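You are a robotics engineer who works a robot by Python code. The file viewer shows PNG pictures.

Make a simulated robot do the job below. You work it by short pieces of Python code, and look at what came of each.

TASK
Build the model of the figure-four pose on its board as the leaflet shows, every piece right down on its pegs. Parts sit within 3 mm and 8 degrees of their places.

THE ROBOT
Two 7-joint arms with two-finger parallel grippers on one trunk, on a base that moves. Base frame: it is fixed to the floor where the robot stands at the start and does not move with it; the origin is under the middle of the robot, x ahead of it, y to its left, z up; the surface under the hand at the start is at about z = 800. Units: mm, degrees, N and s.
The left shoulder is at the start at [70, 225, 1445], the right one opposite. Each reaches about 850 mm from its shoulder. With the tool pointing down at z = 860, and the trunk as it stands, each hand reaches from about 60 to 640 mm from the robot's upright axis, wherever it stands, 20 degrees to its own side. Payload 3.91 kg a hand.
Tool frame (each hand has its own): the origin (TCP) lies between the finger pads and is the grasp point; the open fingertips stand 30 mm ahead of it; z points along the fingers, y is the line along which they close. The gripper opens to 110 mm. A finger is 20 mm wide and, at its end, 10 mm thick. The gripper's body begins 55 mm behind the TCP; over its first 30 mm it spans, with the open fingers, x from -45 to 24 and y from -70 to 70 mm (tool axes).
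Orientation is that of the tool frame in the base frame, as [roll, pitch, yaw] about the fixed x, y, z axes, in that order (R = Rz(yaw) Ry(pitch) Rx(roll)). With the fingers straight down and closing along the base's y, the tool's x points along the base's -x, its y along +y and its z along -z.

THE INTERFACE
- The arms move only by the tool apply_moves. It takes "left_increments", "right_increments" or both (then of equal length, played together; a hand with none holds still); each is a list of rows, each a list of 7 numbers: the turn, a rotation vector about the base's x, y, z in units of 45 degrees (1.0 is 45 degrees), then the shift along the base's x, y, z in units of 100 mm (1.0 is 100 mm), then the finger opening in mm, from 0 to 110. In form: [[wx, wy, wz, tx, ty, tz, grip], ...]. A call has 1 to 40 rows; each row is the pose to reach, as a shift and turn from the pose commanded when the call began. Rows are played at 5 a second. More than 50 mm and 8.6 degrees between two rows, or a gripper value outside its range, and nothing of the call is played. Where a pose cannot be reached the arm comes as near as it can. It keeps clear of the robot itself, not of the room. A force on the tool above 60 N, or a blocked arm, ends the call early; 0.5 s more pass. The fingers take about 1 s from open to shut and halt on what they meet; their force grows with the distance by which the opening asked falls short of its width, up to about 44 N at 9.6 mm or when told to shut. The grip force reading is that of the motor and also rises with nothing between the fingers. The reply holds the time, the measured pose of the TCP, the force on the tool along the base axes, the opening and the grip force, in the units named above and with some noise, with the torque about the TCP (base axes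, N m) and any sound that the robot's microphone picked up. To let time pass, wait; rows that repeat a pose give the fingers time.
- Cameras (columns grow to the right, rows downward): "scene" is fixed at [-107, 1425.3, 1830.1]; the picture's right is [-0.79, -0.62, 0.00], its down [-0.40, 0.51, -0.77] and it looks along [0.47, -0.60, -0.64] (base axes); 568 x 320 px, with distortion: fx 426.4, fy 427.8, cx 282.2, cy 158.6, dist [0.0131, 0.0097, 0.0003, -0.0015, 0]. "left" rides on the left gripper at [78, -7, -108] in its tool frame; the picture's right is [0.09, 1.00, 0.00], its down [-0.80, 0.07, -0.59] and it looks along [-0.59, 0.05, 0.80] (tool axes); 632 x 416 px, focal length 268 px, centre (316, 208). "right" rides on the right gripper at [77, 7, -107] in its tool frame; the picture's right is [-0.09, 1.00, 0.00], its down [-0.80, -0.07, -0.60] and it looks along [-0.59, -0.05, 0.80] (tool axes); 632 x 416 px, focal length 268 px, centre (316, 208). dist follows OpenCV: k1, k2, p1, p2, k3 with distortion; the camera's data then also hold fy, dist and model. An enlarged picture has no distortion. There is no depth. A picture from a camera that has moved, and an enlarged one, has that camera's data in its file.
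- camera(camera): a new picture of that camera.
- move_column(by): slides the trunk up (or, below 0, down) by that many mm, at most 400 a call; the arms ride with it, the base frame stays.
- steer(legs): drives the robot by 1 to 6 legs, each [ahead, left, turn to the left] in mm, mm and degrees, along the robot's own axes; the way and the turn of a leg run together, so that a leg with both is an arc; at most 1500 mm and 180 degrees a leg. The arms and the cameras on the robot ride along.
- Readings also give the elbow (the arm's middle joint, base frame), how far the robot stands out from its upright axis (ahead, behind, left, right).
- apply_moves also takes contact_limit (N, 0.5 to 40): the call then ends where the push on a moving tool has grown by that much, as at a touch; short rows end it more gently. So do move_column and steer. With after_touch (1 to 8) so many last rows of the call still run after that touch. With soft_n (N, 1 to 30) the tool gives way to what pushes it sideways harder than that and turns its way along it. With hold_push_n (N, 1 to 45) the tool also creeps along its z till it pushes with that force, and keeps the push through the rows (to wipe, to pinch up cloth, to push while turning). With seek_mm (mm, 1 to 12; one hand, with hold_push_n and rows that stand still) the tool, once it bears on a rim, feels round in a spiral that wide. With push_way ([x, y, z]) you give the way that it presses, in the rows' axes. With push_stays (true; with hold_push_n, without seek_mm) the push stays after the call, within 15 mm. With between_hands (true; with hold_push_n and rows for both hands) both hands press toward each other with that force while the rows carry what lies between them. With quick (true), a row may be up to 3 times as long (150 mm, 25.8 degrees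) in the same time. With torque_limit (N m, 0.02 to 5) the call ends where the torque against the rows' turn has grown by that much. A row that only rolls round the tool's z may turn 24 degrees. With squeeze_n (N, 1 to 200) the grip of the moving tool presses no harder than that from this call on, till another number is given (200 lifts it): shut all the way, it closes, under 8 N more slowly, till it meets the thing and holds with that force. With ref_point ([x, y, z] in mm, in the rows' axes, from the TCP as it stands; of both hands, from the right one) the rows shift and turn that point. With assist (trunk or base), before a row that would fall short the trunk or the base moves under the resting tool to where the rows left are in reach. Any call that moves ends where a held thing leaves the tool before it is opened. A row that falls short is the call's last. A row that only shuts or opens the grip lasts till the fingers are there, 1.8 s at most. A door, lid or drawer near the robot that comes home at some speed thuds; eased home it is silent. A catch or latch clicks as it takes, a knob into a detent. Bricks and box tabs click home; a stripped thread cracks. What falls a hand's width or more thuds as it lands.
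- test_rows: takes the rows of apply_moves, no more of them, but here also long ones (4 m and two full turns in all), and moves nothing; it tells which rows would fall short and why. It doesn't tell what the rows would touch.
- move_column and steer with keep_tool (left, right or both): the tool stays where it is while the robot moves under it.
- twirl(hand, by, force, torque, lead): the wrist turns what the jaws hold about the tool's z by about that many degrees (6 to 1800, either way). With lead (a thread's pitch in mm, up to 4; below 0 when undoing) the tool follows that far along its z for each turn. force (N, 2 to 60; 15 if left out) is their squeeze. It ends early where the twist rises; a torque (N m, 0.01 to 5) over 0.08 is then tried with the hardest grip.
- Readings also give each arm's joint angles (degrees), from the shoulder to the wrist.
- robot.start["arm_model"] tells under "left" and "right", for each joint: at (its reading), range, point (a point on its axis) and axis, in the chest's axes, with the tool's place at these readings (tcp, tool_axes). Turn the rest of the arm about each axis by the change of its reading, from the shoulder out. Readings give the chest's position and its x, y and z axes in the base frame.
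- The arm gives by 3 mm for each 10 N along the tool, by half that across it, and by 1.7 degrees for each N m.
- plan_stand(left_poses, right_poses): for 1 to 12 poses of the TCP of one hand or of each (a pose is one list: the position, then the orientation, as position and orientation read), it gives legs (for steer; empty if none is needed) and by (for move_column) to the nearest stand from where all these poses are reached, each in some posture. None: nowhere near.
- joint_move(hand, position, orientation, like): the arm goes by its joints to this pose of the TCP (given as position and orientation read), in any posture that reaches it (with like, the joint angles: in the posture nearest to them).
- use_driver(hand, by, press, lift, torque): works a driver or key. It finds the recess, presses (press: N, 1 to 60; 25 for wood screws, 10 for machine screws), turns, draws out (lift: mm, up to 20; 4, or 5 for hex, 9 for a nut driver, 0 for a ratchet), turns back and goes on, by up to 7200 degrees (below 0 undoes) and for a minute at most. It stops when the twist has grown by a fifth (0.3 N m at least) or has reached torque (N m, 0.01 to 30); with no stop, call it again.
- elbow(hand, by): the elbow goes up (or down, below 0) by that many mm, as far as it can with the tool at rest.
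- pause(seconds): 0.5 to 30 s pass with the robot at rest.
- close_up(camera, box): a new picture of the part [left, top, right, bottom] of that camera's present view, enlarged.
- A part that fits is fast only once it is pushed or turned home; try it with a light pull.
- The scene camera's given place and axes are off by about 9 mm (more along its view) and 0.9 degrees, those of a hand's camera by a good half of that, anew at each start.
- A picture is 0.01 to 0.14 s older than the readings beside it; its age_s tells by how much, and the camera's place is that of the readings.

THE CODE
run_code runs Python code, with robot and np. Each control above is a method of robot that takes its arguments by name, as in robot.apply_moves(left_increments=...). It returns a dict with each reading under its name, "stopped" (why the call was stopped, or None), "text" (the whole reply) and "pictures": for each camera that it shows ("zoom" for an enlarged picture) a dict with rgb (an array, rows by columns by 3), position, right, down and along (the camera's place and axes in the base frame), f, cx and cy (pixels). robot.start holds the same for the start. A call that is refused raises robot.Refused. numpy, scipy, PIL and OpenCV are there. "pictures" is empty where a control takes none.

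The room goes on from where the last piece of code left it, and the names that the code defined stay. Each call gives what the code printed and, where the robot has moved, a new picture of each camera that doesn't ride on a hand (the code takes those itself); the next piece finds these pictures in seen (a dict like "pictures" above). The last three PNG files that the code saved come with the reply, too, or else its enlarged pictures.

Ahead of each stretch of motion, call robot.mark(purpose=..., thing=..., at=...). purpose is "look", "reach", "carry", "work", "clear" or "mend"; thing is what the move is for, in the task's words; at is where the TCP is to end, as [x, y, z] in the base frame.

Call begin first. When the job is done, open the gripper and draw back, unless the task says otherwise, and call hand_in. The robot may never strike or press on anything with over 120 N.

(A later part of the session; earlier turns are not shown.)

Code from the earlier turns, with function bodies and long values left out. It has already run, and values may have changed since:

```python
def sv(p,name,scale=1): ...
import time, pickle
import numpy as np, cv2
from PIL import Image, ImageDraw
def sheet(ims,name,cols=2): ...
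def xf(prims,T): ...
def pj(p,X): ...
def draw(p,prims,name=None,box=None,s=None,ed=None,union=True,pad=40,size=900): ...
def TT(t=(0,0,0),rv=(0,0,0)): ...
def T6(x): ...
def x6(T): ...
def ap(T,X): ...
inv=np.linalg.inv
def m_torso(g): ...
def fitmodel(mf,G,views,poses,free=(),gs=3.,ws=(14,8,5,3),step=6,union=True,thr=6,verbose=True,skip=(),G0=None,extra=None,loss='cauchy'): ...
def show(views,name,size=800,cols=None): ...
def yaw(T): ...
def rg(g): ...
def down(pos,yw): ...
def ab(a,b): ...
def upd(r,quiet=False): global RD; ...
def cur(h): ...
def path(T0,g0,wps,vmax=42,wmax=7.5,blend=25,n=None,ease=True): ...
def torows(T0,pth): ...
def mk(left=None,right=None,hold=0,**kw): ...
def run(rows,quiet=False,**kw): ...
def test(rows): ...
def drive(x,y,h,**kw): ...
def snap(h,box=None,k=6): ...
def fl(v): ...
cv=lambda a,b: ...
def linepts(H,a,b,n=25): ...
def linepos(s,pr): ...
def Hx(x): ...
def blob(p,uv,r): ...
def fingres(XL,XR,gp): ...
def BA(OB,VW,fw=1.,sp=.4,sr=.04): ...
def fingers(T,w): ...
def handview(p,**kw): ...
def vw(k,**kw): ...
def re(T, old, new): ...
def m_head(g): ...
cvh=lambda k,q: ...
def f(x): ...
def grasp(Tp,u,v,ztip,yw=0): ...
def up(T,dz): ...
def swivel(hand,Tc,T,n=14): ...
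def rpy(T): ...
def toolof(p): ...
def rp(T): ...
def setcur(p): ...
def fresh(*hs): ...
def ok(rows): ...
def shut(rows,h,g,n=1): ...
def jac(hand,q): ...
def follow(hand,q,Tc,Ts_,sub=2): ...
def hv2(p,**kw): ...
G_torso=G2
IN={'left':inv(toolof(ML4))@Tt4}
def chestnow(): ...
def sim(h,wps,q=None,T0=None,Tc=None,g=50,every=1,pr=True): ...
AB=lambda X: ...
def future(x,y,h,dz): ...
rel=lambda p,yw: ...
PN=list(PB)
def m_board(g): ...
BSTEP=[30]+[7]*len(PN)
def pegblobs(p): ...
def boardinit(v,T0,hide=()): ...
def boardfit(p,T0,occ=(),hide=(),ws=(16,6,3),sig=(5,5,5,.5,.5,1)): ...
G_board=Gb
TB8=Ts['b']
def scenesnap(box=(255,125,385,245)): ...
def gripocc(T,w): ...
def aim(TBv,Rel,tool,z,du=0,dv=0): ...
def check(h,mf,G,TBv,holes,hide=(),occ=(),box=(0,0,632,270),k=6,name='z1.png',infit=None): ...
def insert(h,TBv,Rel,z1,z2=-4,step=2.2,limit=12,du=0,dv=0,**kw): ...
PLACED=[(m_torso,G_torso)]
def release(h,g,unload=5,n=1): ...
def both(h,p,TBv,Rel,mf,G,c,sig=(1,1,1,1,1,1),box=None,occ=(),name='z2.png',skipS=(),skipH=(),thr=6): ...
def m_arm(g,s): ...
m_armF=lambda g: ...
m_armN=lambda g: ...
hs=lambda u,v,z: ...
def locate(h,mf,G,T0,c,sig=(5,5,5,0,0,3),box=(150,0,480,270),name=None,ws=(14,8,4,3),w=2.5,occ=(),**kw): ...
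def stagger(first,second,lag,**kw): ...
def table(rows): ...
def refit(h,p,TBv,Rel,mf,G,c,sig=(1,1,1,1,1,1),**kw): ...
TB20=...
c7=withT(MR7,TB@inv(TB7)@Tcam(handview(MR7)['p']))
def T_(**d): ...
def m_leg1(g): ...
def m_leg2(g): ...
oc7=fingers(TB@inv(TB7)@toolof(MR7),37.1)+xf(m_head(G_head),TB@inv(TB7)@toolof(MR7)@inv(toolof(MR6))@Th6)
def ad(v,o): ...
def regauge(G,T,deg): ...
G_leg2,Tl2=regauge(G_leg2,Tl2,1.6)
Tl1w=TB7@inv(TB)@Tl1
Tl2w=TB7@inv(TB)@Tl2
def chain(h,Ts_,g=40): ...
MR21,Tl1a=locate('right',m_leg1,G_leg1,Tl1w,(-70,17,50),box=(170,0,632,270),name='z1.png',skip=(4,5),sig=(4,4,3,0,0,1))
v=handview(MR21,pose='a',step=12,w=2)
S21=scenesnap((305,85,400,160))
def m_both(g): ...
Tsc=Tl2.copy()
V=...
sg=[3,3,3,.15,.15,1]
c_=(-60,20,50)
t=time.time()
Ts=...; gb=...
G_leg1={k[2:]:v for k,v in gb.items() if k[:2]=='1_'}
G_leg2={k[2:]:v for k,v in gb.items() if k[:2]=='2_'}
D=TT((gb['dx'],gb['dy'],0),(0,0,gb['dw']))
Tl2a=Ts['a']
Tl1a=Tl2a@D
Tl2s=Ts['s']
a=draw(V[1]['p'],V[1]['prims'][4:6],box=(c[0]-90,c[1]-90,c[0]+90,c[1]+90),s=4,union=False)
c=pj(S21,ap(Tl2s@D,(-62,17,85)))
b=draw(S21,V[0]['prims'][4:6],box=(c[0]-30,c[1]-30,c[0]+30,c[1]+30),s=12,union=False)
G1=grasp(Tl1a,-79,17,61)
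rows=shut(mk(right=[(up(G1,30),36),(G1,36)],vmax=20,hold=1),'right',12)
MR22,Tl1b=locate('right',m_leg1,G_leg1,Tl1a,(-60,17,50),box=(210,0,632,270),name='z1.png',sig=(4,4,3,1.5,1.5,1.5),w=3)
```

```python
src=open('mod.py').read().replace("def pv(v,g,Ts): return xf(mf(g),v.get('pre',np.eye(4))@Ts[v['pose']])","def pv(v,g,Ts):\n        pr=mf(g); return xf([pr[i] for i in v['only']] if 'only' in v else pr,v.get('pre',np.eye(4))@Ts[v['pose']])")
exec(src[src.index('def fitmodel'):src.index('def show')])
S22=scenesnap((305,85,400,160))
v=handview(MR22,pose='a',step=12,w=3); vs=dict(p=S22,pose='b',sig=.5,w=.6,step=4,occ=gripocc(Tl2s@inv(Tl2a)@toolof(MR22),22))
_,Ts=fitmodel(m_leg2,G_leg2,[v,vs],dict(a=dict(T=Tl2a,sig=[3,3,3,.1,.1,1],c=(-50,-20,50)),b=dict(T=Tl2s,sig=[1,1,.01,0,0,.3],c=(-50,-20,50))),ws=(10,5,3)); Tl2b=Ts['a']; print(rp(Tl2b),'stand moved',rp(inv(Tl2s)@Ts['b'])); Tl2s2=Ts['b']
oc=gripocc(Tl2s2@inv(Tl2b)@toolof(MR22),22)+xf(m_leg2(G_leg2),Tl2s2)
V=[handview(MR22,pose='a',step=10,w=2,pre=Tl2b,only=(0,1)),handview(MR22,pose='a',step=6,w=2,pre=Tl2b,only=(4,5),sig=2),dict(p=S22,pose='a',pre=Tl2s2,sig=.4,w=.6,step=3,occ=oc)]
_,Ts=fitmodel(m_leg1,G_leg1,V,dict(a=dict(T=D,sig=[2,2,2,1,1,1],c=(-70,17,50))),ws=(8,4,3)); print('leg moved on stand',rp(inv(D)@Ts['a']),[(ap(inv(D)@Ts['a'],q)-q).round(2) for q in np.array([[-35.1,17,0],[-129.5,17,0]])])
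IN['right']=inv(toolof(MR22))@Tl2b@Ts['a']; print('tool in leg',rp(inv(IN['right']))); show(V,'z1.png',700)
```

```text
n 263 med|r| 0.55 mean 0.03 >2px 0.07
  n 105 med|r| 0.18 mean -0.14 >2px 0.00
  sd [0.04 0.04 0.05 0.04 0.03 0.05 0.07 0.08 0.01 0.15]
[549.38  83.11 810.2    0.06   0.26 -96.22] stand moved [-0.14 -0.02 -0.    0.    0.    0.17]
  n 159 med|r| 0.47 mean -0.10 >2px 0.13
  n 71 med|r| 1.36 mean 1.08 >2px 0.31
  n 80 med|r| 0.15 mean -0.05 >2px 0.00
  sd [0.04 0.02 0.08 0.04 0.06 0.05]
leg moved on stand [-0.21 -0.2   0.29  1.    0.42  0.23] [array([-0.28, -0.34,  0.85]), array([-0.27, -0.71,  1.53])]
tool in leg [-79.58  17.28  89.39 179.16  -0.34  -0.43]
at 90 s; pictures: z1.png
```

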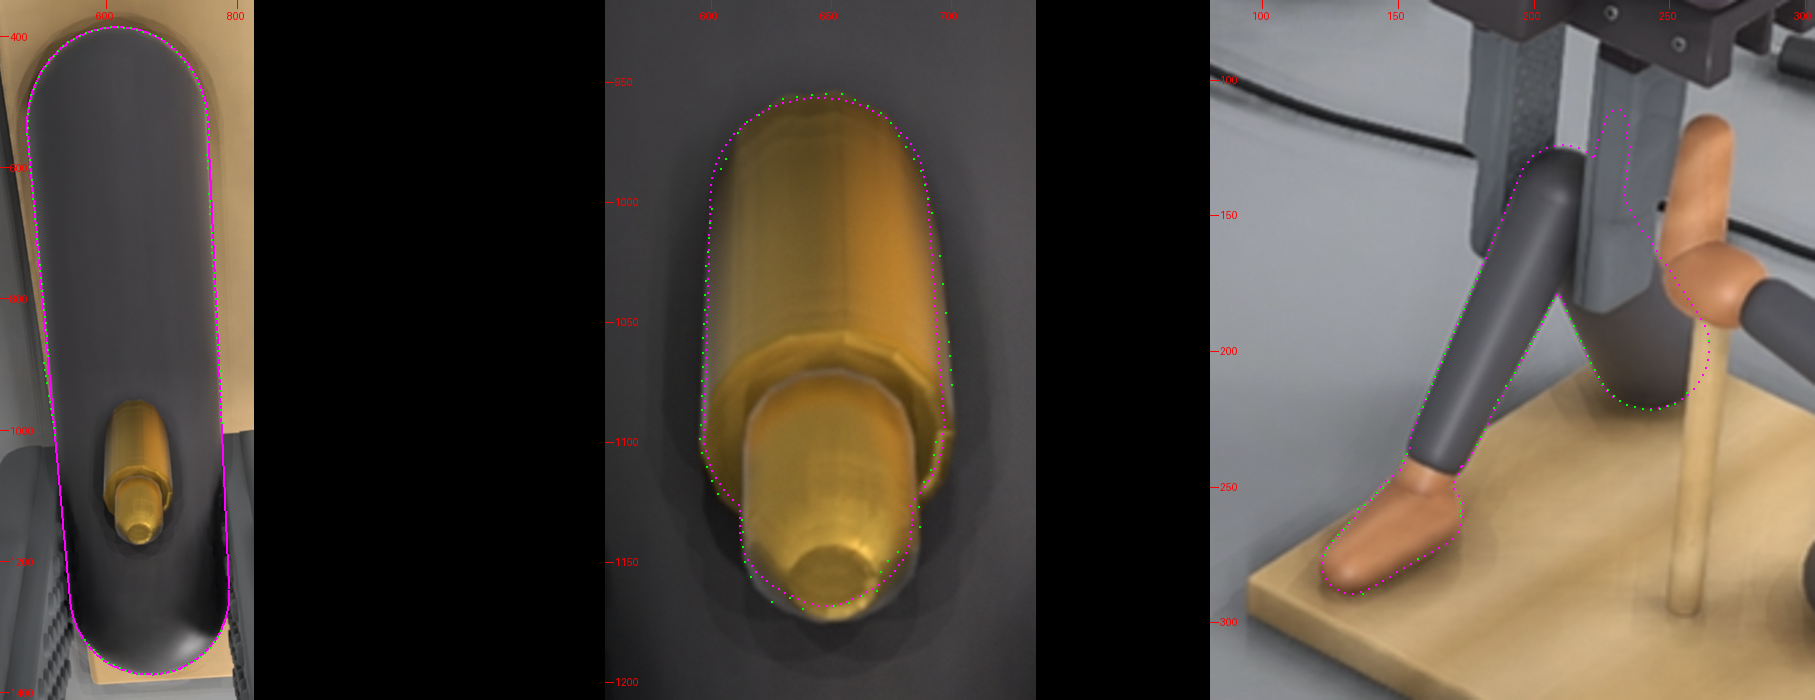

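```python
fresh(); P1=TB20@inv(IN['right'])
robot.mark(purpose='carry',thing='bent leg',at=fl(P1[:3,3]))
run(mk(right=[(up(cur('right'),20),12)],n=4))
S23=scenesnap((305,85,400,160)); sv(S23,'z1.png',2)
```

```text
t 91.6 stopped: None | base [115.6, 406.6, 8.7] trunk [-939.0, 1.0]
  left [444.8, 735.3, 949.2] [-179.8, 0.3, -164.8] F [0.7, 0.8, -0.4] M [0.02, 0.02, 0.01] w 79.4 0.0 q [ -7  -5  23 100 -62 -92  44] el [ 134  617 1143]
  right [636.4, 107.2, 921.0] [-179.9, 0.2, -96.8] F [0.1, 0.7, 0.0] M [0.03, 0.01, -0.03] w 22.5 43.5 q [ 10   9  24  73 -45 -83 -54] el [ 297  151 1156]
  >> ["right joints allow a turn about the tool's z of: [360.0, -180.0]"]
at 92 s; pictures: scene, z1.png
```

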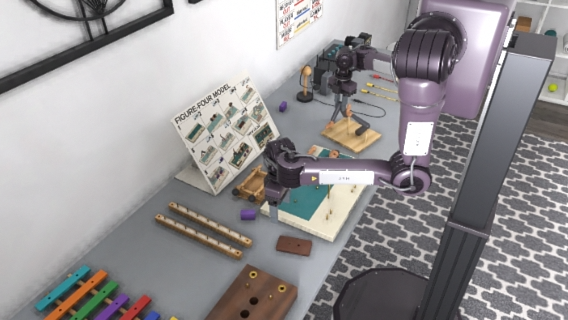

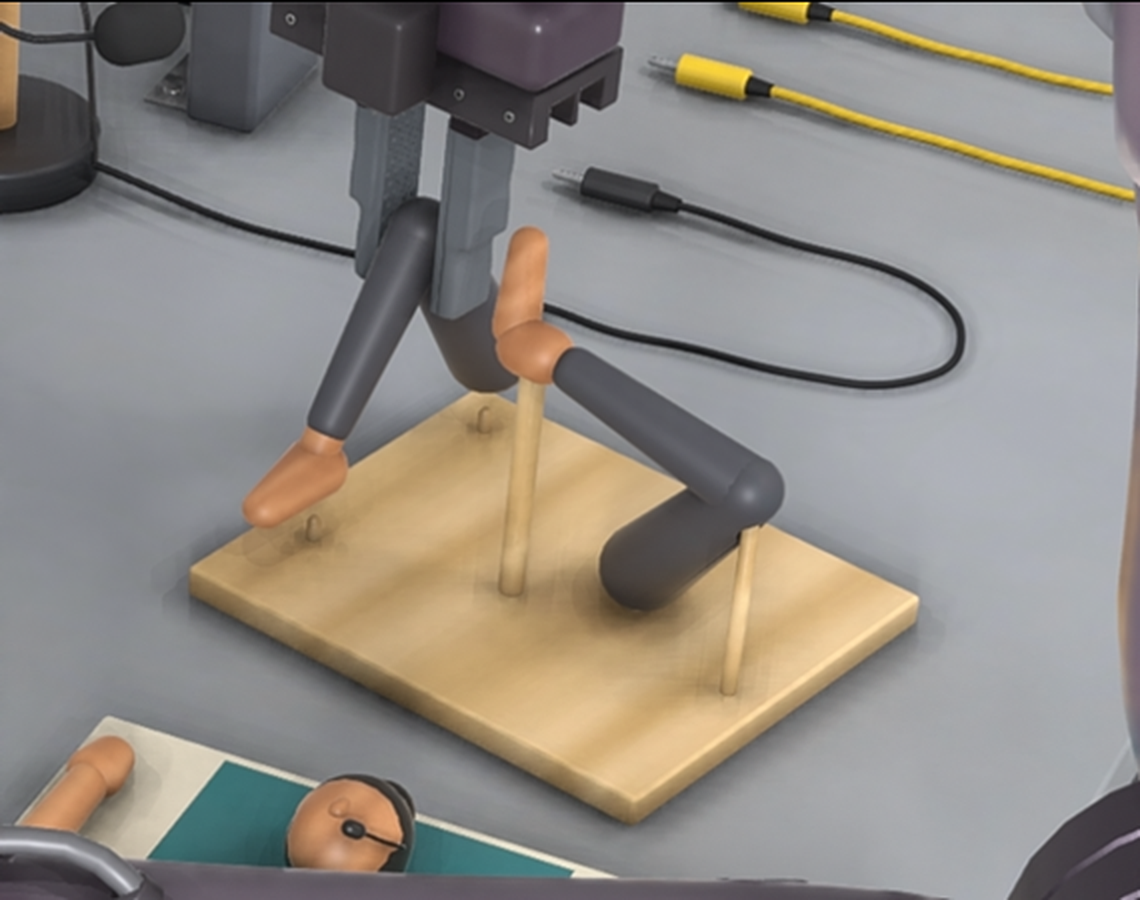

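```python
fresh()
rows=mk(right=[(up(cur('right'),47),12),(down([640,235,968],-92),12),(up(P1,55),12),(up(P1,22),12)],vmax=38); table(rows)
if ok(rows): run(rows)
HL1=[[-35.1,17,0],[-129.5,17,0]]
hid=('t1','t2','hd1','hd2','shF','handF','shN','handN')
MR24,TB24,Rel=check('right',m_leg1,G_leg1,TB20,HL1,hide=hid,occ=PLACED,box=(100,0,632,270))
ML24=snap('left',(0,0,420,270)); sv(ML24,'z2.png',.6)
```

```text
1 [[636, 107, 928]]
2 [[636, 107, 944]]
3 [[637, 115, 963]]
4 [[637, 142, 969]]
5 [[638, 174, 968]]
6 [[639, 207, 968]]
7 [[636, 239, 968]]
8 [[625, 269, 968]]
9 [[612, 299, 967]]
10 [[599, 328, 967]]
11 [[586, 358, 967]]
12 [[573, 388, 967]]
13 [[560, 418, 966]]
14 [[547, 447, 966]]
15 [[534, 477, 966]]
16 [[521, 507, 966]]
17 [[508, 535, 964]]
18 [[502, 549, 952]]
19 [[502, 551, 937]]
20 [[502, 551, 932]]
20 rows: every row is in reach
t 99.3 stopped: None | base [115.6, 406.6, 8.7] trunk [-939.0, 1.0]
  left [445.2, 736.2, 947.8] [-179.7, 0.3, -164.8] F [-0.4, -0.4, 0.2] M [-0.04, 0.02, -0.02] w 79.4 0.1 q [ -7  -6  23 100 -62 -92  44] el [ 135  619 1144]
  right [501.6, 551.0, 931.7] [179.4, -0.9, -81.4] F [-0.1, -0.3, -0.2] M [-0.01, -0.02, -0.01] w 22.5 44.0 q [ 56  -5 -92  57 -72 -29  59] el [ 456  281 1275]
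  >> ["right joints allow a turn about the tool's z of: [150.0, -210.0]"]
  init pegs 3 [-8.24  4.84 -6.86 -0.05 -0.06 -0.98]
  n 243 med|r| 0.15 mean -0.08 >2px 0.05
  sd [0.04 0.02 0.05 0.04 0.03 0.01]
part in board [ 0.31  1.45 20.74 -0.11 -0.33  0.15] 
 hole offsets [array([ 0.27,  1.36, 20.5 ]), array([ 0.27,  1.12, 19.96])]
at 99 s; pictures: scene, z1.png, z2.png
```

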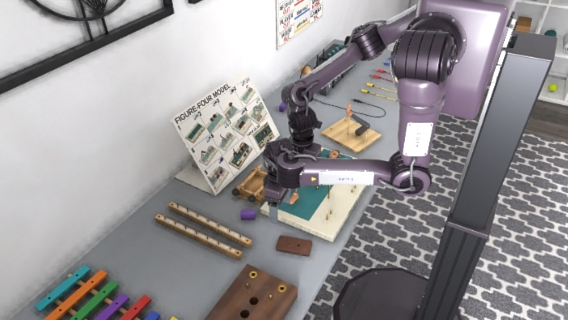

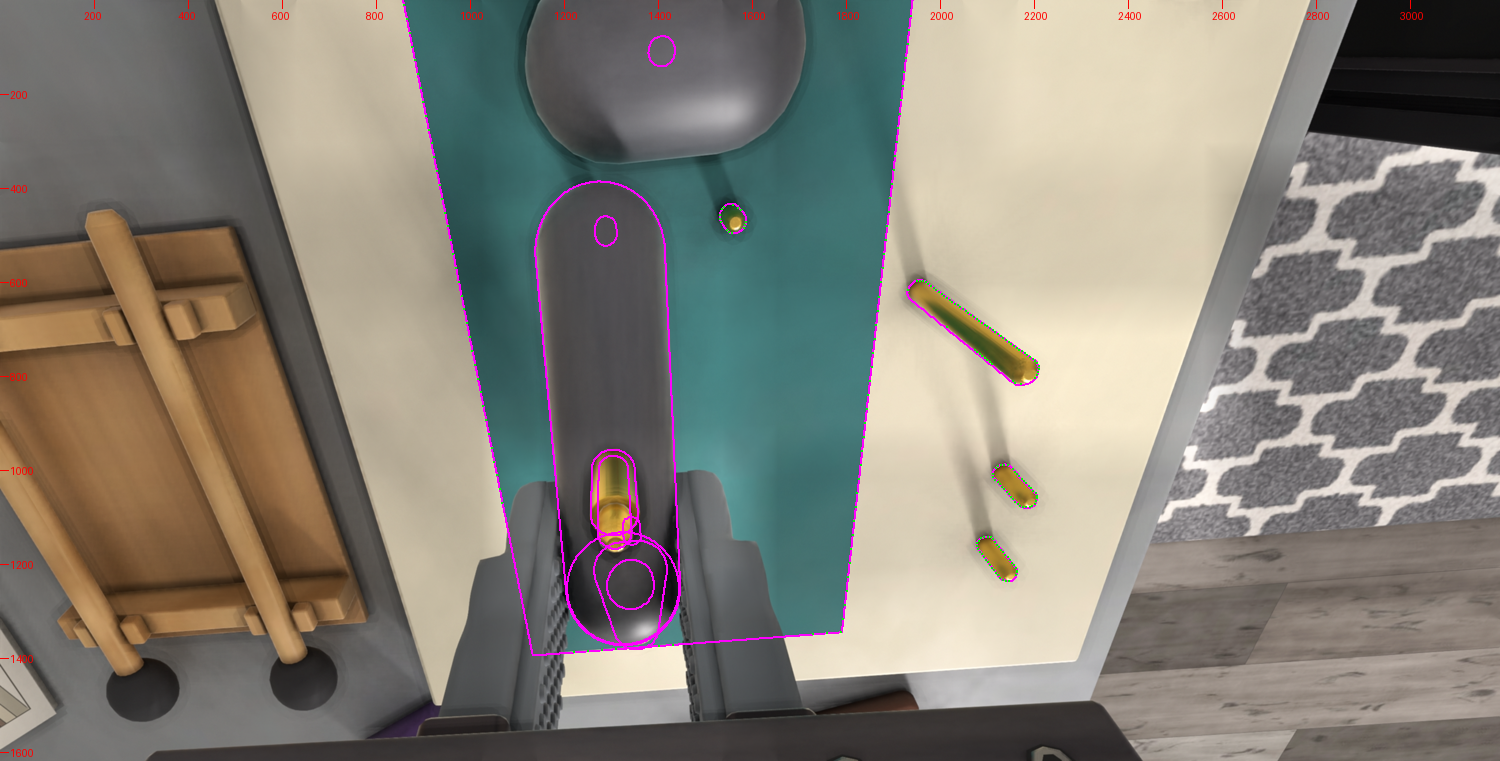

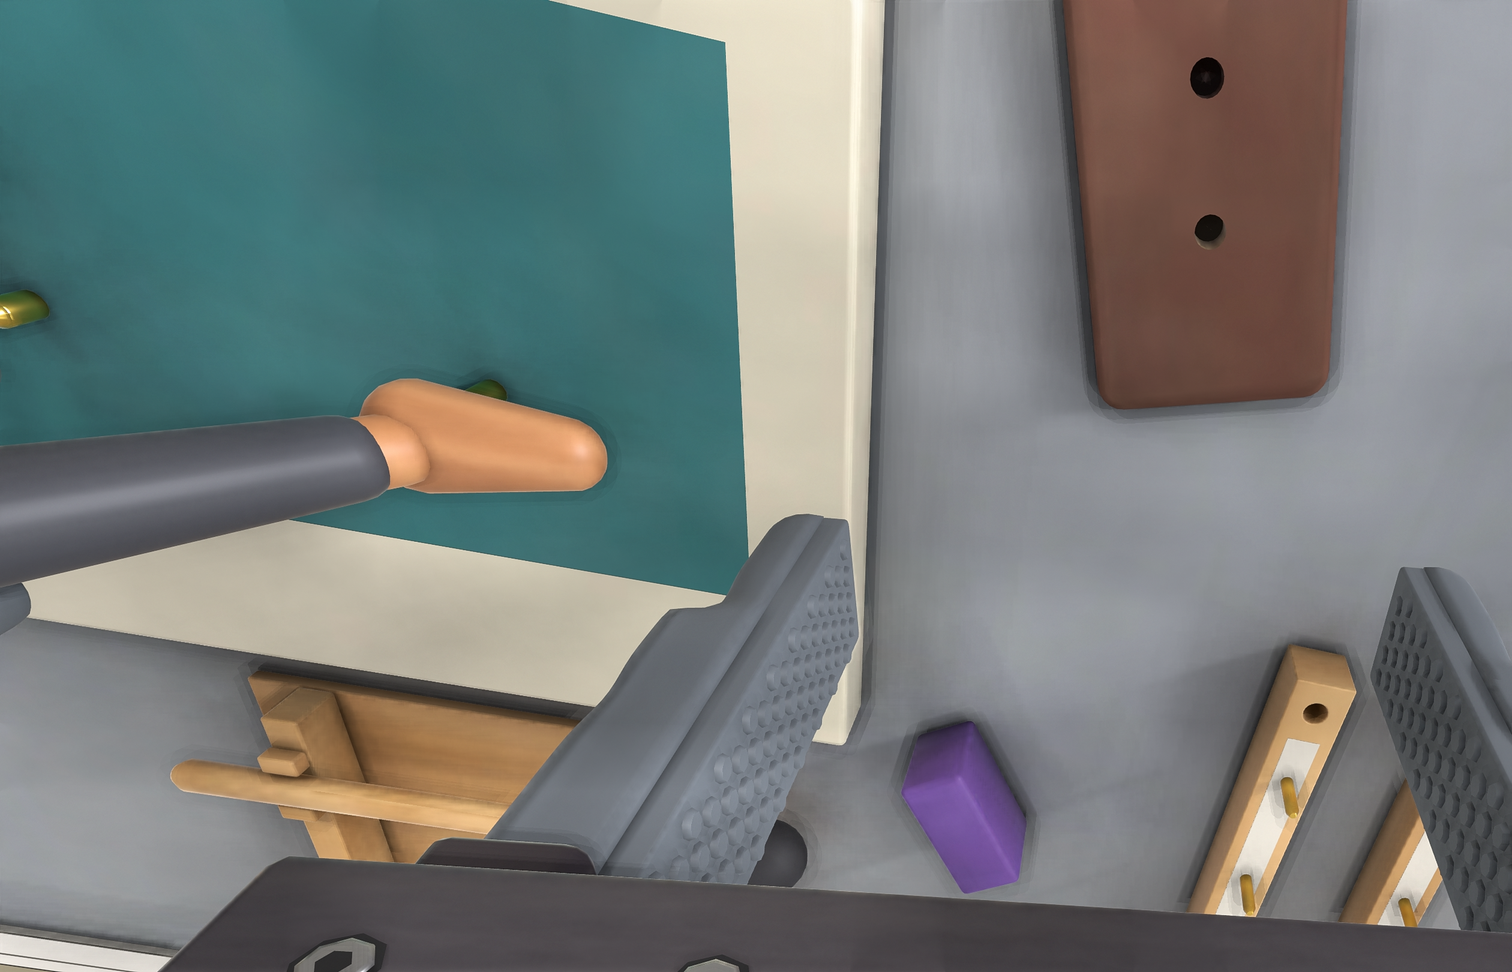

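```python
def bothhands(pA,TA,pB,Rel,mf,G,c,hide,sig=(1.5,1.5,1.5,1,1,1),onlyA=None,name='z2.png',TB0=None,skipB=()):
    TB0=TB8 if TB0 is None else TB0
    tool=TB0@inv(TA)@toolof(pA); oc=gripocc(tool,pA['w'])
    ob=xf(mf(G),TB0@Rel)+oc
    for m_,g_ in PLACED: ob=ob+xf(m_(g_),TB0)
    v=handview(pB,pose='a',step=BSTEP,skip=[k+1 for k,n in enumerate(PN) if n in hide]); v['occ']+=ob
    _,Ts=fitmodel(m_board,G_board,[v],dict(a=dict(T=TB0,sig=(4,4,4,.3,.3,.5),c=(-130,0,0))),ws=(40,16,6,3),union=False); TBb=Ts['a']; print('board in other camera',rp(TBb))
    vb=handview(pB,pose='a',step=10,w=2,pre=TBb,skip=skipB); vb['occ']+=gripocc(TBb@inv(TA)@toolof(pA),pA['w'])
    V=[handview(pA,pose='a',step=10,w=2,pre=TA,**({'only':onlyA} if onlyA else {})),vb]
    _,Ts=fitmodel(mf,G,V,dict(a=dict(T=Rel,sig=sig,c=c)),ws=(8,4,3))
    sheet([draw(V[0]['p'],V[0]['prims'],ed=V[0]['ed'],size=700),draw(vb['p'],vb['prims']+v['prims'],ed=vb['ed']+v['ed'],box=(0,0,*pB['rgb'].shape[1::-1]),s=1100/pB['rgb'].shape[1],union=False)],name)
    return Ts['a'],TBb
R2,TBL=bothhands(MR24,TB24,ML24,Rel,m_leg1,G_leg1,(-70,17,50),hid,onlyA=(0,1))
print(rp(R2),[(ap(R2,q)-q).round(2) for q in np.array(HL1)])
```

```text
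n 90 med|r| 0.12 mean -0.02 >2px 0.00
  sd [0.09 0.04 0.19 0.12 0.05 0.02]
board in other camera [499.06 469.27 821.66   0.01   0.13 -80.83]
  n 158 med|r| 0.79 mean 0.63 >2px 0.15
  n 202 med|r| 0.78 mean 0.78 >2px 0.23
  sd [0.03 0.01 0.05 0.04 0.06 0.02]
[ 0.44  1.28 21.15  0.18 -1.59 -0.11] [array([ 0.49,  1.35, 20.23]), array([ 0.52,  1.53, 17.61])]
at 99 s; pictures: none, as the robot has not moved
```

View /workdir/runs/start0/z2.png

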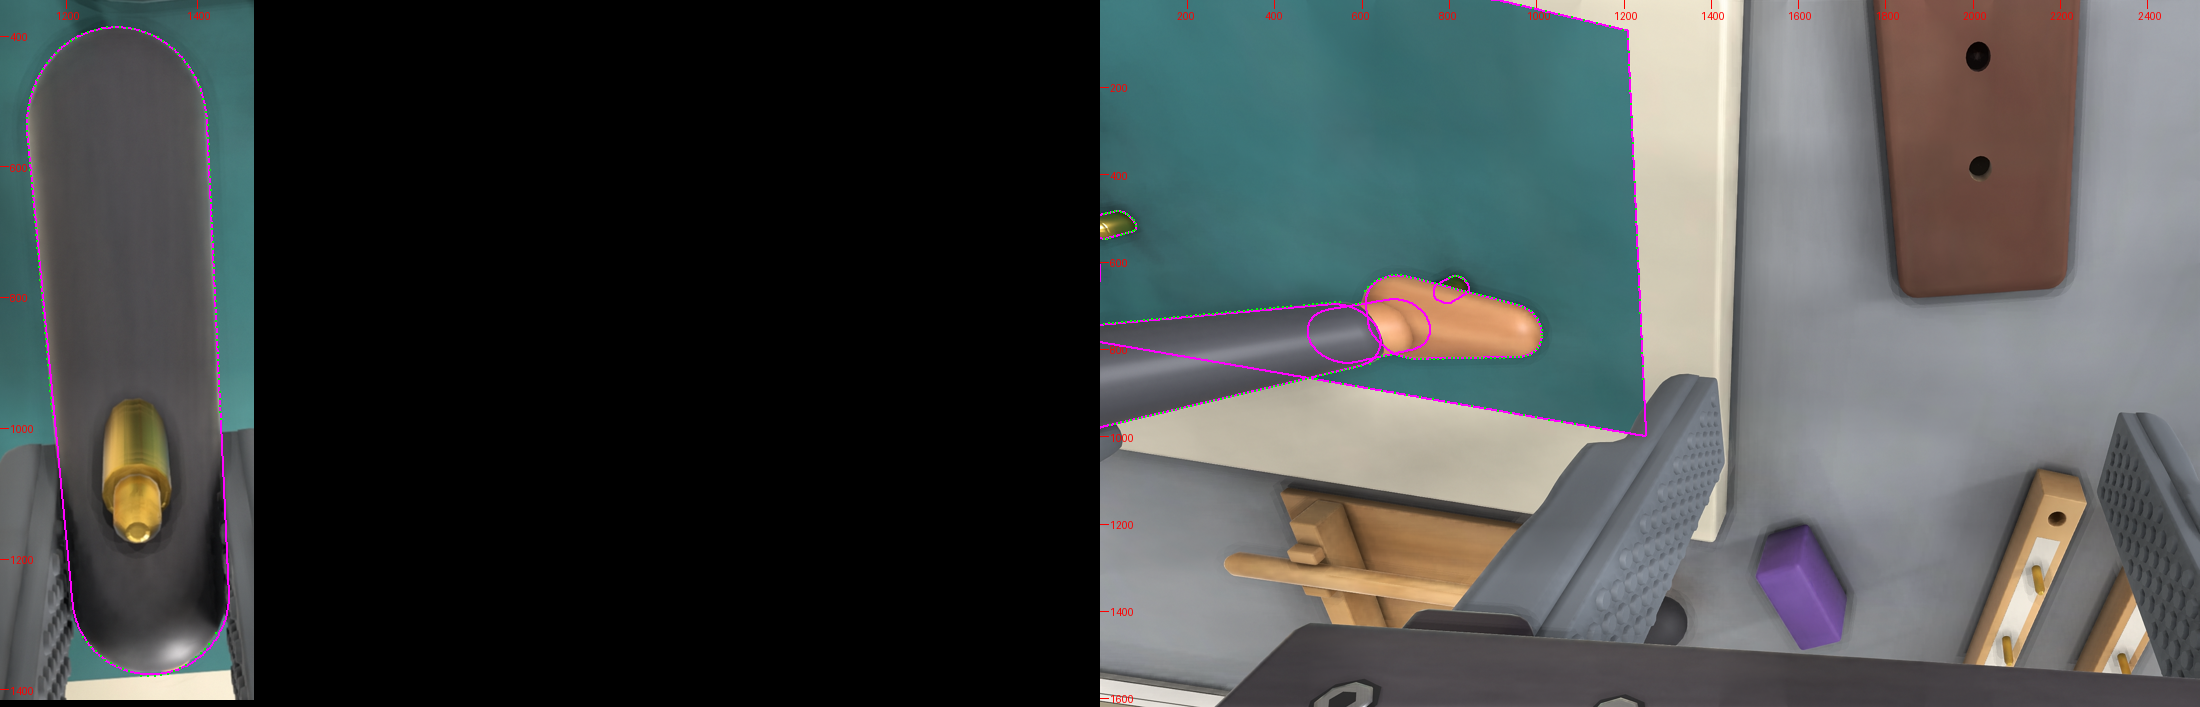

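```python
Rel=Rel@T6(x6(inv(Rel)@R2)*.6); IN['right']=inv(toolof(MR24))@TB24@Rel; fresh()
robot.mark(purpose='work',thing='bent leg',at=fl(aim(TB24,Rel,cur('right'),0)[:3,3]))
insert('right',TB24,Rel,17.5,z2=-5,limit=10)
MR25,TB25,Rel=check('right',m_leg1,G_leg1,TB24,HL1,hide=hid,occ=PLACED,box=(200,0,520,270))
ML25=snap('left',(0,0,300,200))
R2,TBL=bothhands(MR25,TB25,ML25,Rel,m_leg1,G_leg1,(-70,17,50),hid,onlyA=(0,1),TB0=TBL,name='z3.png')
print(rp(R2),[(ap(R2,q)-q).round(2) for q in np.array(HL1)])
```

```text
t 102.3 stopped: stopped in row 11 (right hand): the force on the tool changed by as much as was asked; the commanded pose now lies on the row's line, as far along as the tool got | base [115.6, 406.6, 8.7] trunk [-939.0, 1.0]
  left [445.3, 736.2, 947.9] [-179.7, 0.3, -164.8] F [0.0, -0.3, 0.4] M [0.0, 0.0, -0.01] w 79.4 0.0 q [ -7  -6  23 100 -62 -92  44] el [ 135  619 1144]
  right [500.8, 548.6, 912.1] [179.3, 0.1, -81.3] F [0.2, -1.4, 1.9] M [0.0, -0.09, 0.03] w 22.4 43.6 q [ 54  -5 -93  55 -68 -28  55] el [ 447  279 1268]
  >> ["right joints allow a turn about the tool's z of: [170.0, -200.0]", "stopped in row 11 (right hand): the force on the tool changed by as much as was asked; the commanded pose now lies on the row's line, as far along as the tool got"]
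  init pegs 3 [ -8.62   8.99 -11.42  -0.06  -0.06  -1.61]
  n 175 med|r| 0.56 mean -0.43 >2px 0.01
  sd [0.09 0.12 0.21 0.04 0.03 0.03]
part in board [ 1.36  2.4   3.1   0.27 -0.28  0.46] 
 hole offsets [array([1.22, 2.12, 3.  ]), array([1.22, 1.35, 2.54])]
  n 63 med|r| 0.05 mean 0.00 >2px 0.00
  sd [0.13 0.11 0.45 0.25 0.16 0.09]
board in other camera [498.79 469.23 821.78  -0.02   0.17 -80.85]
  n 165 med|r| 0.12 mean -0.00 >2px 0.04
  n 42 med|r| 0.86 mean -0.03 >2px 0.36
  sd [0.05 0.01 0.08 0.03 0.08 0.03]
[ 1.13  2.42  2.92 -0.35  1.09  1.04] [array([0.83, 1.78, 3.48]), array([0.86, 0.08, 5.28])]
at 102 s; pictures: scene, z1.png
```

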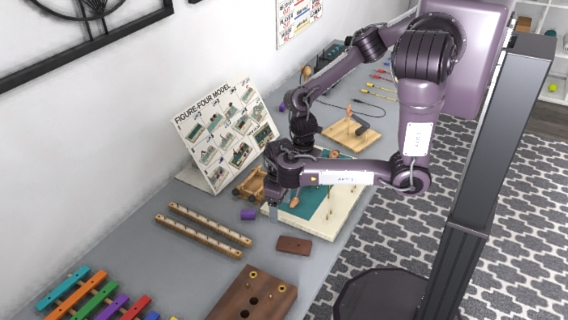

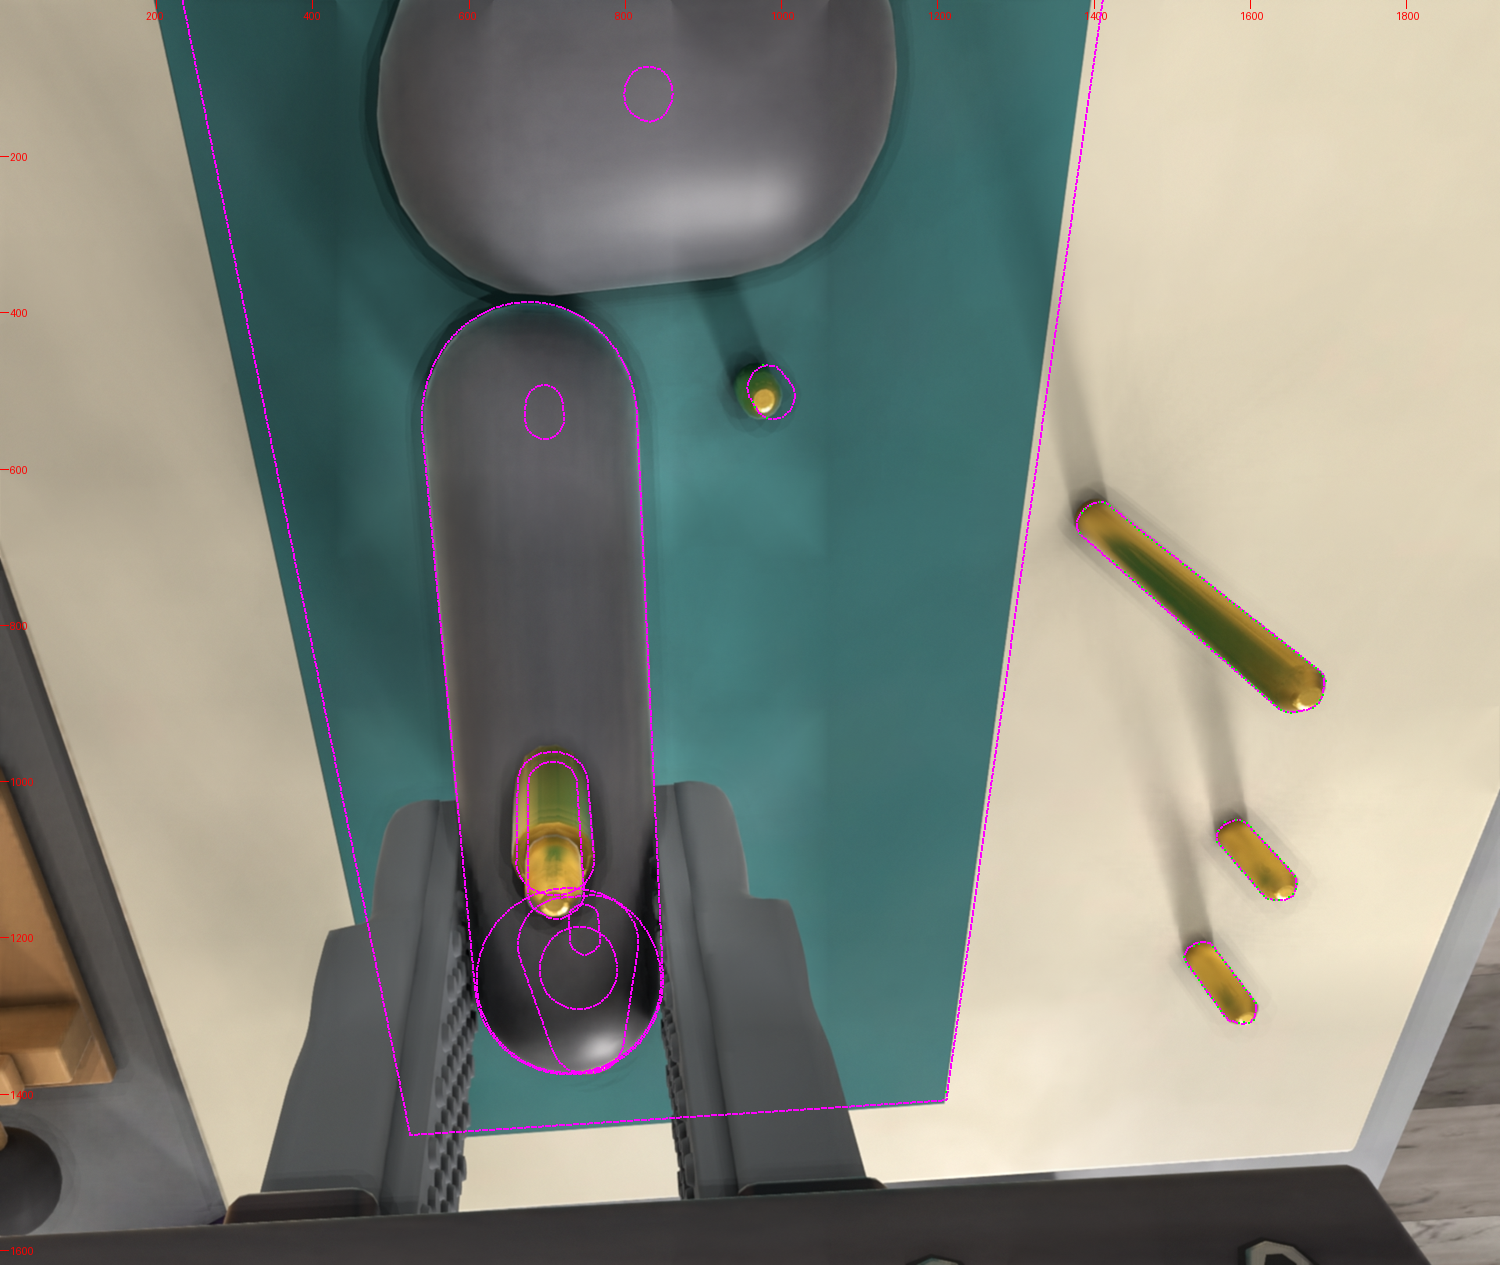

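```python
exec(open('brd.py').read().replace("if n in hide: continue","if n in hide or n=='rodt': continue"))
Tp=toolof(MR25)@IN['right']; oc=xf(m_leg1(G_leg1),Tp)+xf(m_torso(G_torso),TB24)
TB25,v=boardfit(MR25,TB24,occ=oc,hide=hid,ws=(24,10,5,3)); Rel=inv(TB25)@Tp; print(rp(Rel),[(ap(Rel,q)-q).round(2) for q in np.array(HL1)])
R2,TBL=bothhands(MR25,TB25,ML25,Rel,m_leg1,G_leg1,(-70,17,50),hid,onlyA=(0,1),TB0=TBL,name='z3.png')
print(rp(R2),[(ap(R2,q)-q).round(2) for q in np.array(HL1)])
Image.open('z3.png').resize((1760,570)).save('z1.png')
```

```text
init pegs 2 [0.93 1.48 0.02 0.   0.   0.01]
  n 268 med|r| 0.15 mean -0.03 >2px 0.03
  sd [0.04 0.02 0.04 0.03 0.02 0.01]
[ 0.28 -0.28 -0.5   0.04 -0.11  0.03] [array([ 0.27, -0.29, -0.56]), array([ 0.27, -0.34, -0.74])]
  n 65 med|r| 0.04 mean 0.00 >2px 0.00
  sd [0.13 0.11 0.44 0.25 0.16 0.09]
board in other camera [498.78 469.24 821.79  -0.04   0.17 -80.85]
  n 163 med|r| 0.97 mean 0.89 >2px 0.02
  n 217 med|r| 0.73 mean 0.71 >2px 0.24
  sd [0.03 0.01 0.05 0.03 0.05 0.02]
[-0.02 -0.5  -1.02 -0.12 -0.11 -0.09] [array([ 0.01, -0.44, -1.13]), array([ 0.01, -0.29, -1.32])]
at 102 s; pictures: z1.png
```

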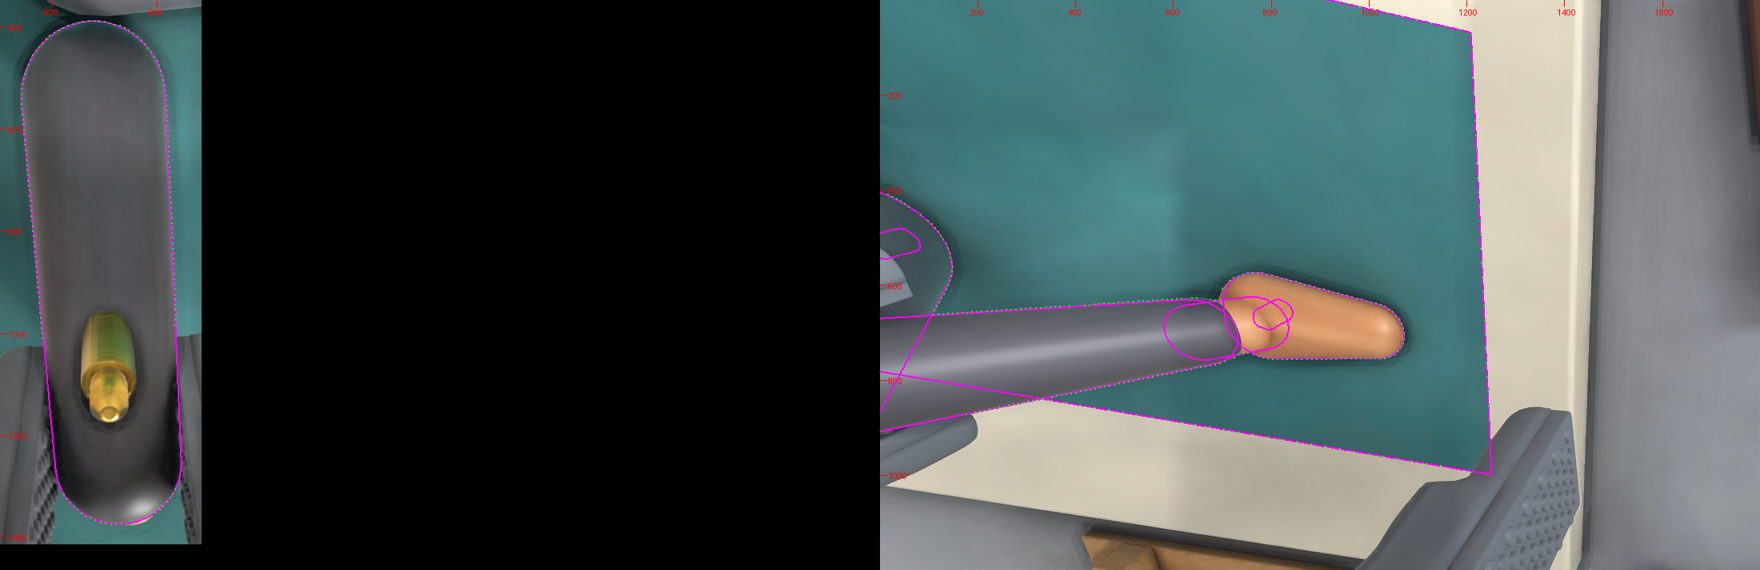

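```python
robot.mark(purpose='clear',thing='bent leg',at=fl(up(cur('right'),66)[:3,3]))
release('right',40,unload=.5); PLACED.append((m_leg1,G_leg1)); fresh()
G2_=grasp(Tl2b,-61.2,-24,78,-87.6); P2=grasp(TB25,-61.2,-24,78,-87.6)
W=[up(cur('right'),66),up(G2_,62)]
chain('right',W+[G2_,up(G2_,62),up(P2,58),P2]); sim('right',W+[G2_,up(G2_,62),up(P2,58),P2],every=5)
rows=mk(right=[(W[0],40),(W[1],40)])
robot.mark(purpose='reach',thing='crossed leg',at=fl(G2_[:3,3]))
if ok(rows):
    run(rows)
    MR26,Tl2c=locate('right',m_leg2,G_leg2,Tl2b,(-50,-30,50),box=(150,0,480,270),name='z1.png',sig=(4,4,3,.3,.3,1),ws=(20,10,5,3))
```

```text
6 every row is in reach
    1 [ 54  -5 -93  56 -69 -29  56] el [ 449  278 1270]
    6 [ 56   9 -84  78 -81 -32  80] el [ 469  206 1278]
    11 [ 50  32 -78  95 -82 -33 103] el [ 444   89 1277]
    16 [ 44  53 -71 103 -76 -30 119] el [ 392   -5 1305]
    21 [ 36  64 -68  98 -64 -24 126] el [ 351  -47 1328]
    26 [ 40  56 -68 105 -75 -30 140] el [ 378  -19 1309]
    31 [ 46  26 -75  96 -87 -39 156] el [ 438  115 1256]
    36 [ 48   2 -82  73 -81 -42 151] el [ 440  240 1245]
    38 [ 47   2 -83  69 -76 -42 147] el [ 435  241 1240]
21 rows: every row is in reach
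t 108.3 stopped: None | base [115.6, 406.6, 8.7] trunk [-939.0, 1.0]
  left [445.4, 734.2, 948.6] [-179.8, 0.3, -164.8] F [0.3, 0.3, 0.3] M [-0.01, 0.03, -0.02] w 79.4 0.0 q [ -7  -6  23 100 -62 -92  44] el [ 133  620 1144]
  right [530.1, 143.8, 980.8] [179.7, 0.1, 176.7] F [0.7, -0.9, -0.6] M [0.03, -0.02, 0.02] w 40.3 0.0 q [ 54  69 -87 104 -62 -20 133] el [ 367  -58 1370]
  >> ["right joints allow a turn about the tool's z of: [40.0, -310.0]"]
  n 248 med|r| 0.27 mean -0.01 >2px 0.01
  sd [0.02 0.04 0.08 0.05 0.04 0.02]
right moved [-1.2  -2.87 -1.7 ] rpy [ -0.2    0.08 -96.04] tool in part [-61.38 -25.12 171.49 179.84   0.36 -87.47]
at 108 s; pictures: scene, z1.png
```

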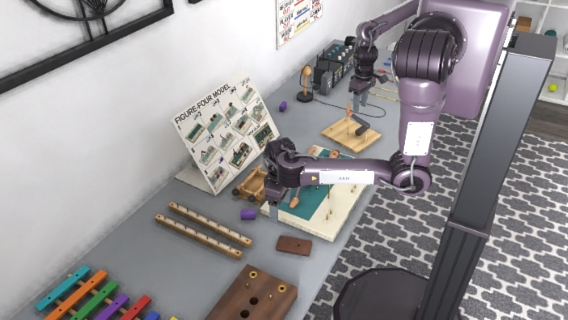

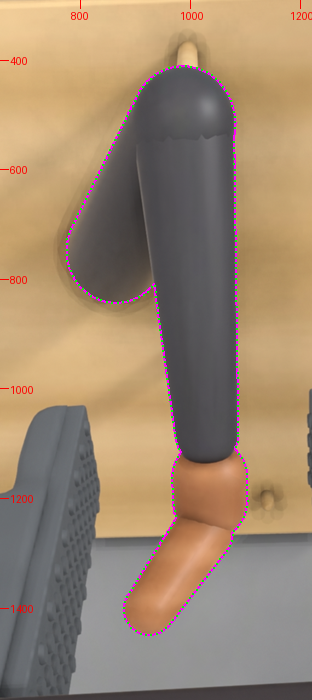

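```python
fresh(); G2_=grasp(Tl2c,-61.2,-24,78,-87.6)
rows=shut(mk(right=[(up(G2_,25),34),(G2_,34)],vmax=20,hold=1),'right',6)
if ok(rows): run(rows)
MR27,Tl2d=locate('right',m_leg2,G_leg2,Tl2c,(-50,-30,50),box=(200,0,430,270),name='z1.png',sig=(4,4,3,1.5,1.5,1.5),w=3)
S27=scenesnap((305,85,400,160))
vs=dict(p=S27,pose='b',sig=.5,w=.6,step=3,occ=gripocc(Tl2s2@inv(Tl2d)@toolof(MR27),18))
_,Ts=fitmodel(m_leg2,G_leg2,[vs],dict(b=dict(T=Tl2s2,sig=[1,1,.5,1,1,1],c=(-50,-20,50))),ws=(8,5,3)); print('moved by scene',rp(inv(Tl2s2)@Ts['b'])); show([vs],'z2.png')
```

```text
7 rows: every row is in reach
t 110.4 stopped: None | base [115.6, 406.6, 8.7] trunk [-939.0, 1.0]
  left [445.4, 734.1, 948.5] [-179.8, 0.3, -164.8] F [0.4, -0.3, -0.1] M [-0.02, 0.03, -0.02] w 79.4 0.0 q [ -7  -6  23 100 -62 -92  44] el [ 135  619 1145]
  right [532.6, 143.8, 915.1] [-180.0, 0.1, 176.2] F [-0.6, 0.0, -0.2] M [0.0, -0.01, 0.0] w 16.7 43.5 q [ 48  62 -90  94 -53 -21 128] el [ 373  -36 1339]
  >> ["right joints allow a turn about the tool's z of: [50.0, -320.0]"]
  n 145 med|r| 0.28 mean -0.00 >2px 0.03
  sd [0.02 0.05 0.14 0.05 0.04 0.03]
right moved [ 0.29 -0.22  1.5 ] rpy [ -0.14   0.04 -96.05] tool in part [ -61.36  -23.8   107.2  -179.89    0.28  -87.88]
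  n 82 med|r| 0.08 mean -0.03 >2px 0.00
  sd [0.5  0.32 0.39 0.11 0.11 0.19]
moved by scene [ 0.16  0.14  0.06 -0.16 -0.02 -0.29]
at 110 s; pictures: scene, z1.png, z2.png
```

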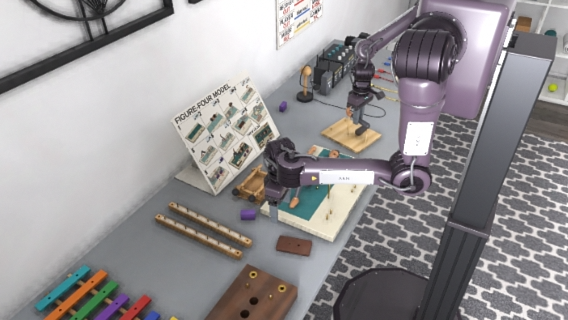

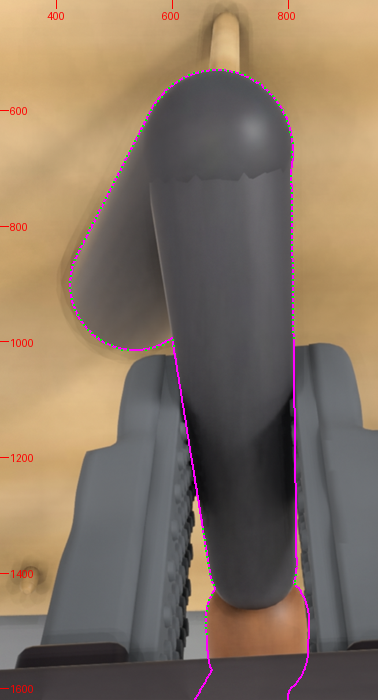

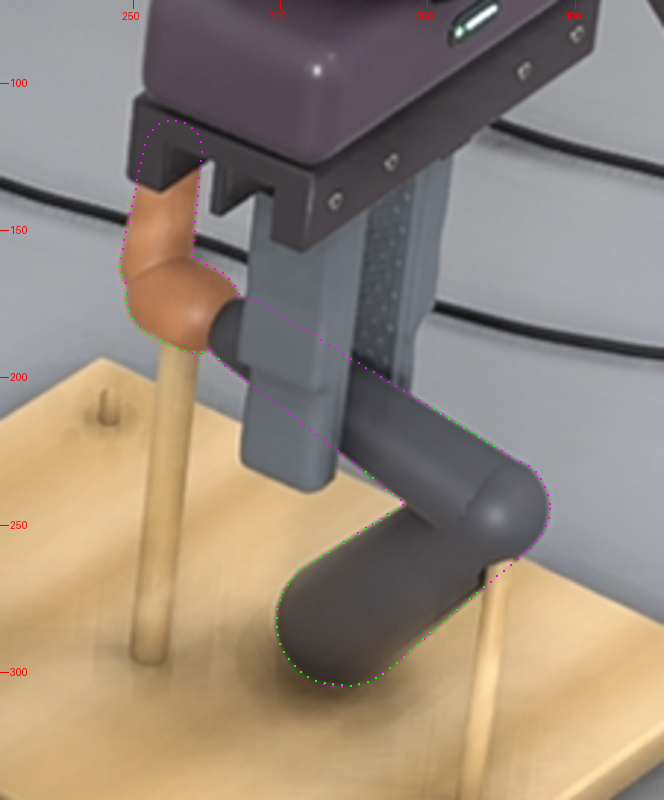

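```python
IN['right']=inv(toolof(MR27))@Tl2d; fresh(); P2=TB25@inv(IN['right'])
robot.mark(purpose='carry',thing='crossed leg',at=fl(P2[:3,3]))
T0=cur('right')
a=[(up(T0,z),6) for z in(3,9,17)]
b=path(up(T0,17),6,[(up(T0,72),6),(up(P2,58),6),(up(P2,22),6)],vmax=38)[1:]
rows={'right_increments':torows(T0,a+b)}; table(rows)
if ok(rows): run(rows)
HL2=[[-35.15,-17,0],[-59.86,-70.6,68],[-62.6,17,88]]
hid=('t1','t2','hd1','hd2','shF','handF','shN','handN','hipF','foot')
MR28,TB28,Rel=check('right',m_leg2,G_leg2,TB25,HL2,hide=hid,occ=PLACED,infit=([1,1,1,1,1,1],(-50,-30,60)))
ML28=snap('left',(0,0,300,220)); sv(ML28,'z2.png',.6)
```

```text
1 [[531, 143, 920]]
2 [[531, 143, 926]]
3 [[531, 143, 934]]
4 [[531, 143, 958]]
5 [[530, 149, 981]]
6 [[526, 174, 989]]
7 [[520, 208, 989]]
8 [[514, 242, 989]]
9 [[508, 276, 989]]
10 [[502, 310, 988]]
11 [[496, 344, 988]]
12 [[490, 378, 988]]
13 [[484, 411, 988]]
14 [[478, 445, 987]]
15 [[472, 479, 987]]
16 [[466, 511, 985]]
17 [[463, 526, 972]]
18 [[463, 528, 956]]
19 [[463, 528, 951]]
19 rows: every row is in reach
t 115.4 stopped: None | base [115.6, 406.6, 8.7] trunk [-939.0, 1.0]
  left [445.0, 735.8, 949.3] [-179.7, 0.3, -164.8] F [0.0, 0.2, 0.1] M [-0.01, -0.02, 0.0] w 79.4 0.0 q [ -7  -5  23 100 -62 -92  45] el [ 138  619 1146]
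  right [463.8, 527.7, 949.8] [-179.8, 0.4, -169.0] F [0.2, 0.1, -0.2] M [0.08, -0.01, 0.01] w 16.7 44.5 q [  60    1 -100   76  -72  -27  160] el [ 472  250 1288]
  >> ["right joints allow a turn about the tool's z of: [20.0, -220.0]"]
  n 102 med|r| 0.33 mean 0.14 >2px 0.03
  sd [0.02 0.06 0.18 0.06 0.04 0.04]
in-hand change [-0.1  -0.35  0.84  0.    0.04 -0.05]
  init pegs 2 [ 0.94 -2.8  -0.48 -0.   -0.    0.03]
  n 248 med|r| 0.23 mean 0.07 >2px 0.00
  sd [0.02 0.01 0.04 0.03 0.01 0.01]
part in board [-3.48 -0.05 21.8   0.09 -0.05 -0.1 ] 
 hole offsets [array([-3.51,  0.01, 21.74]), array([-3.66, -0.05, 21.64]), array([-3.52, -0.08, 21.77])]
at 115 s; pictures: scene, z1.png, z2.png
```

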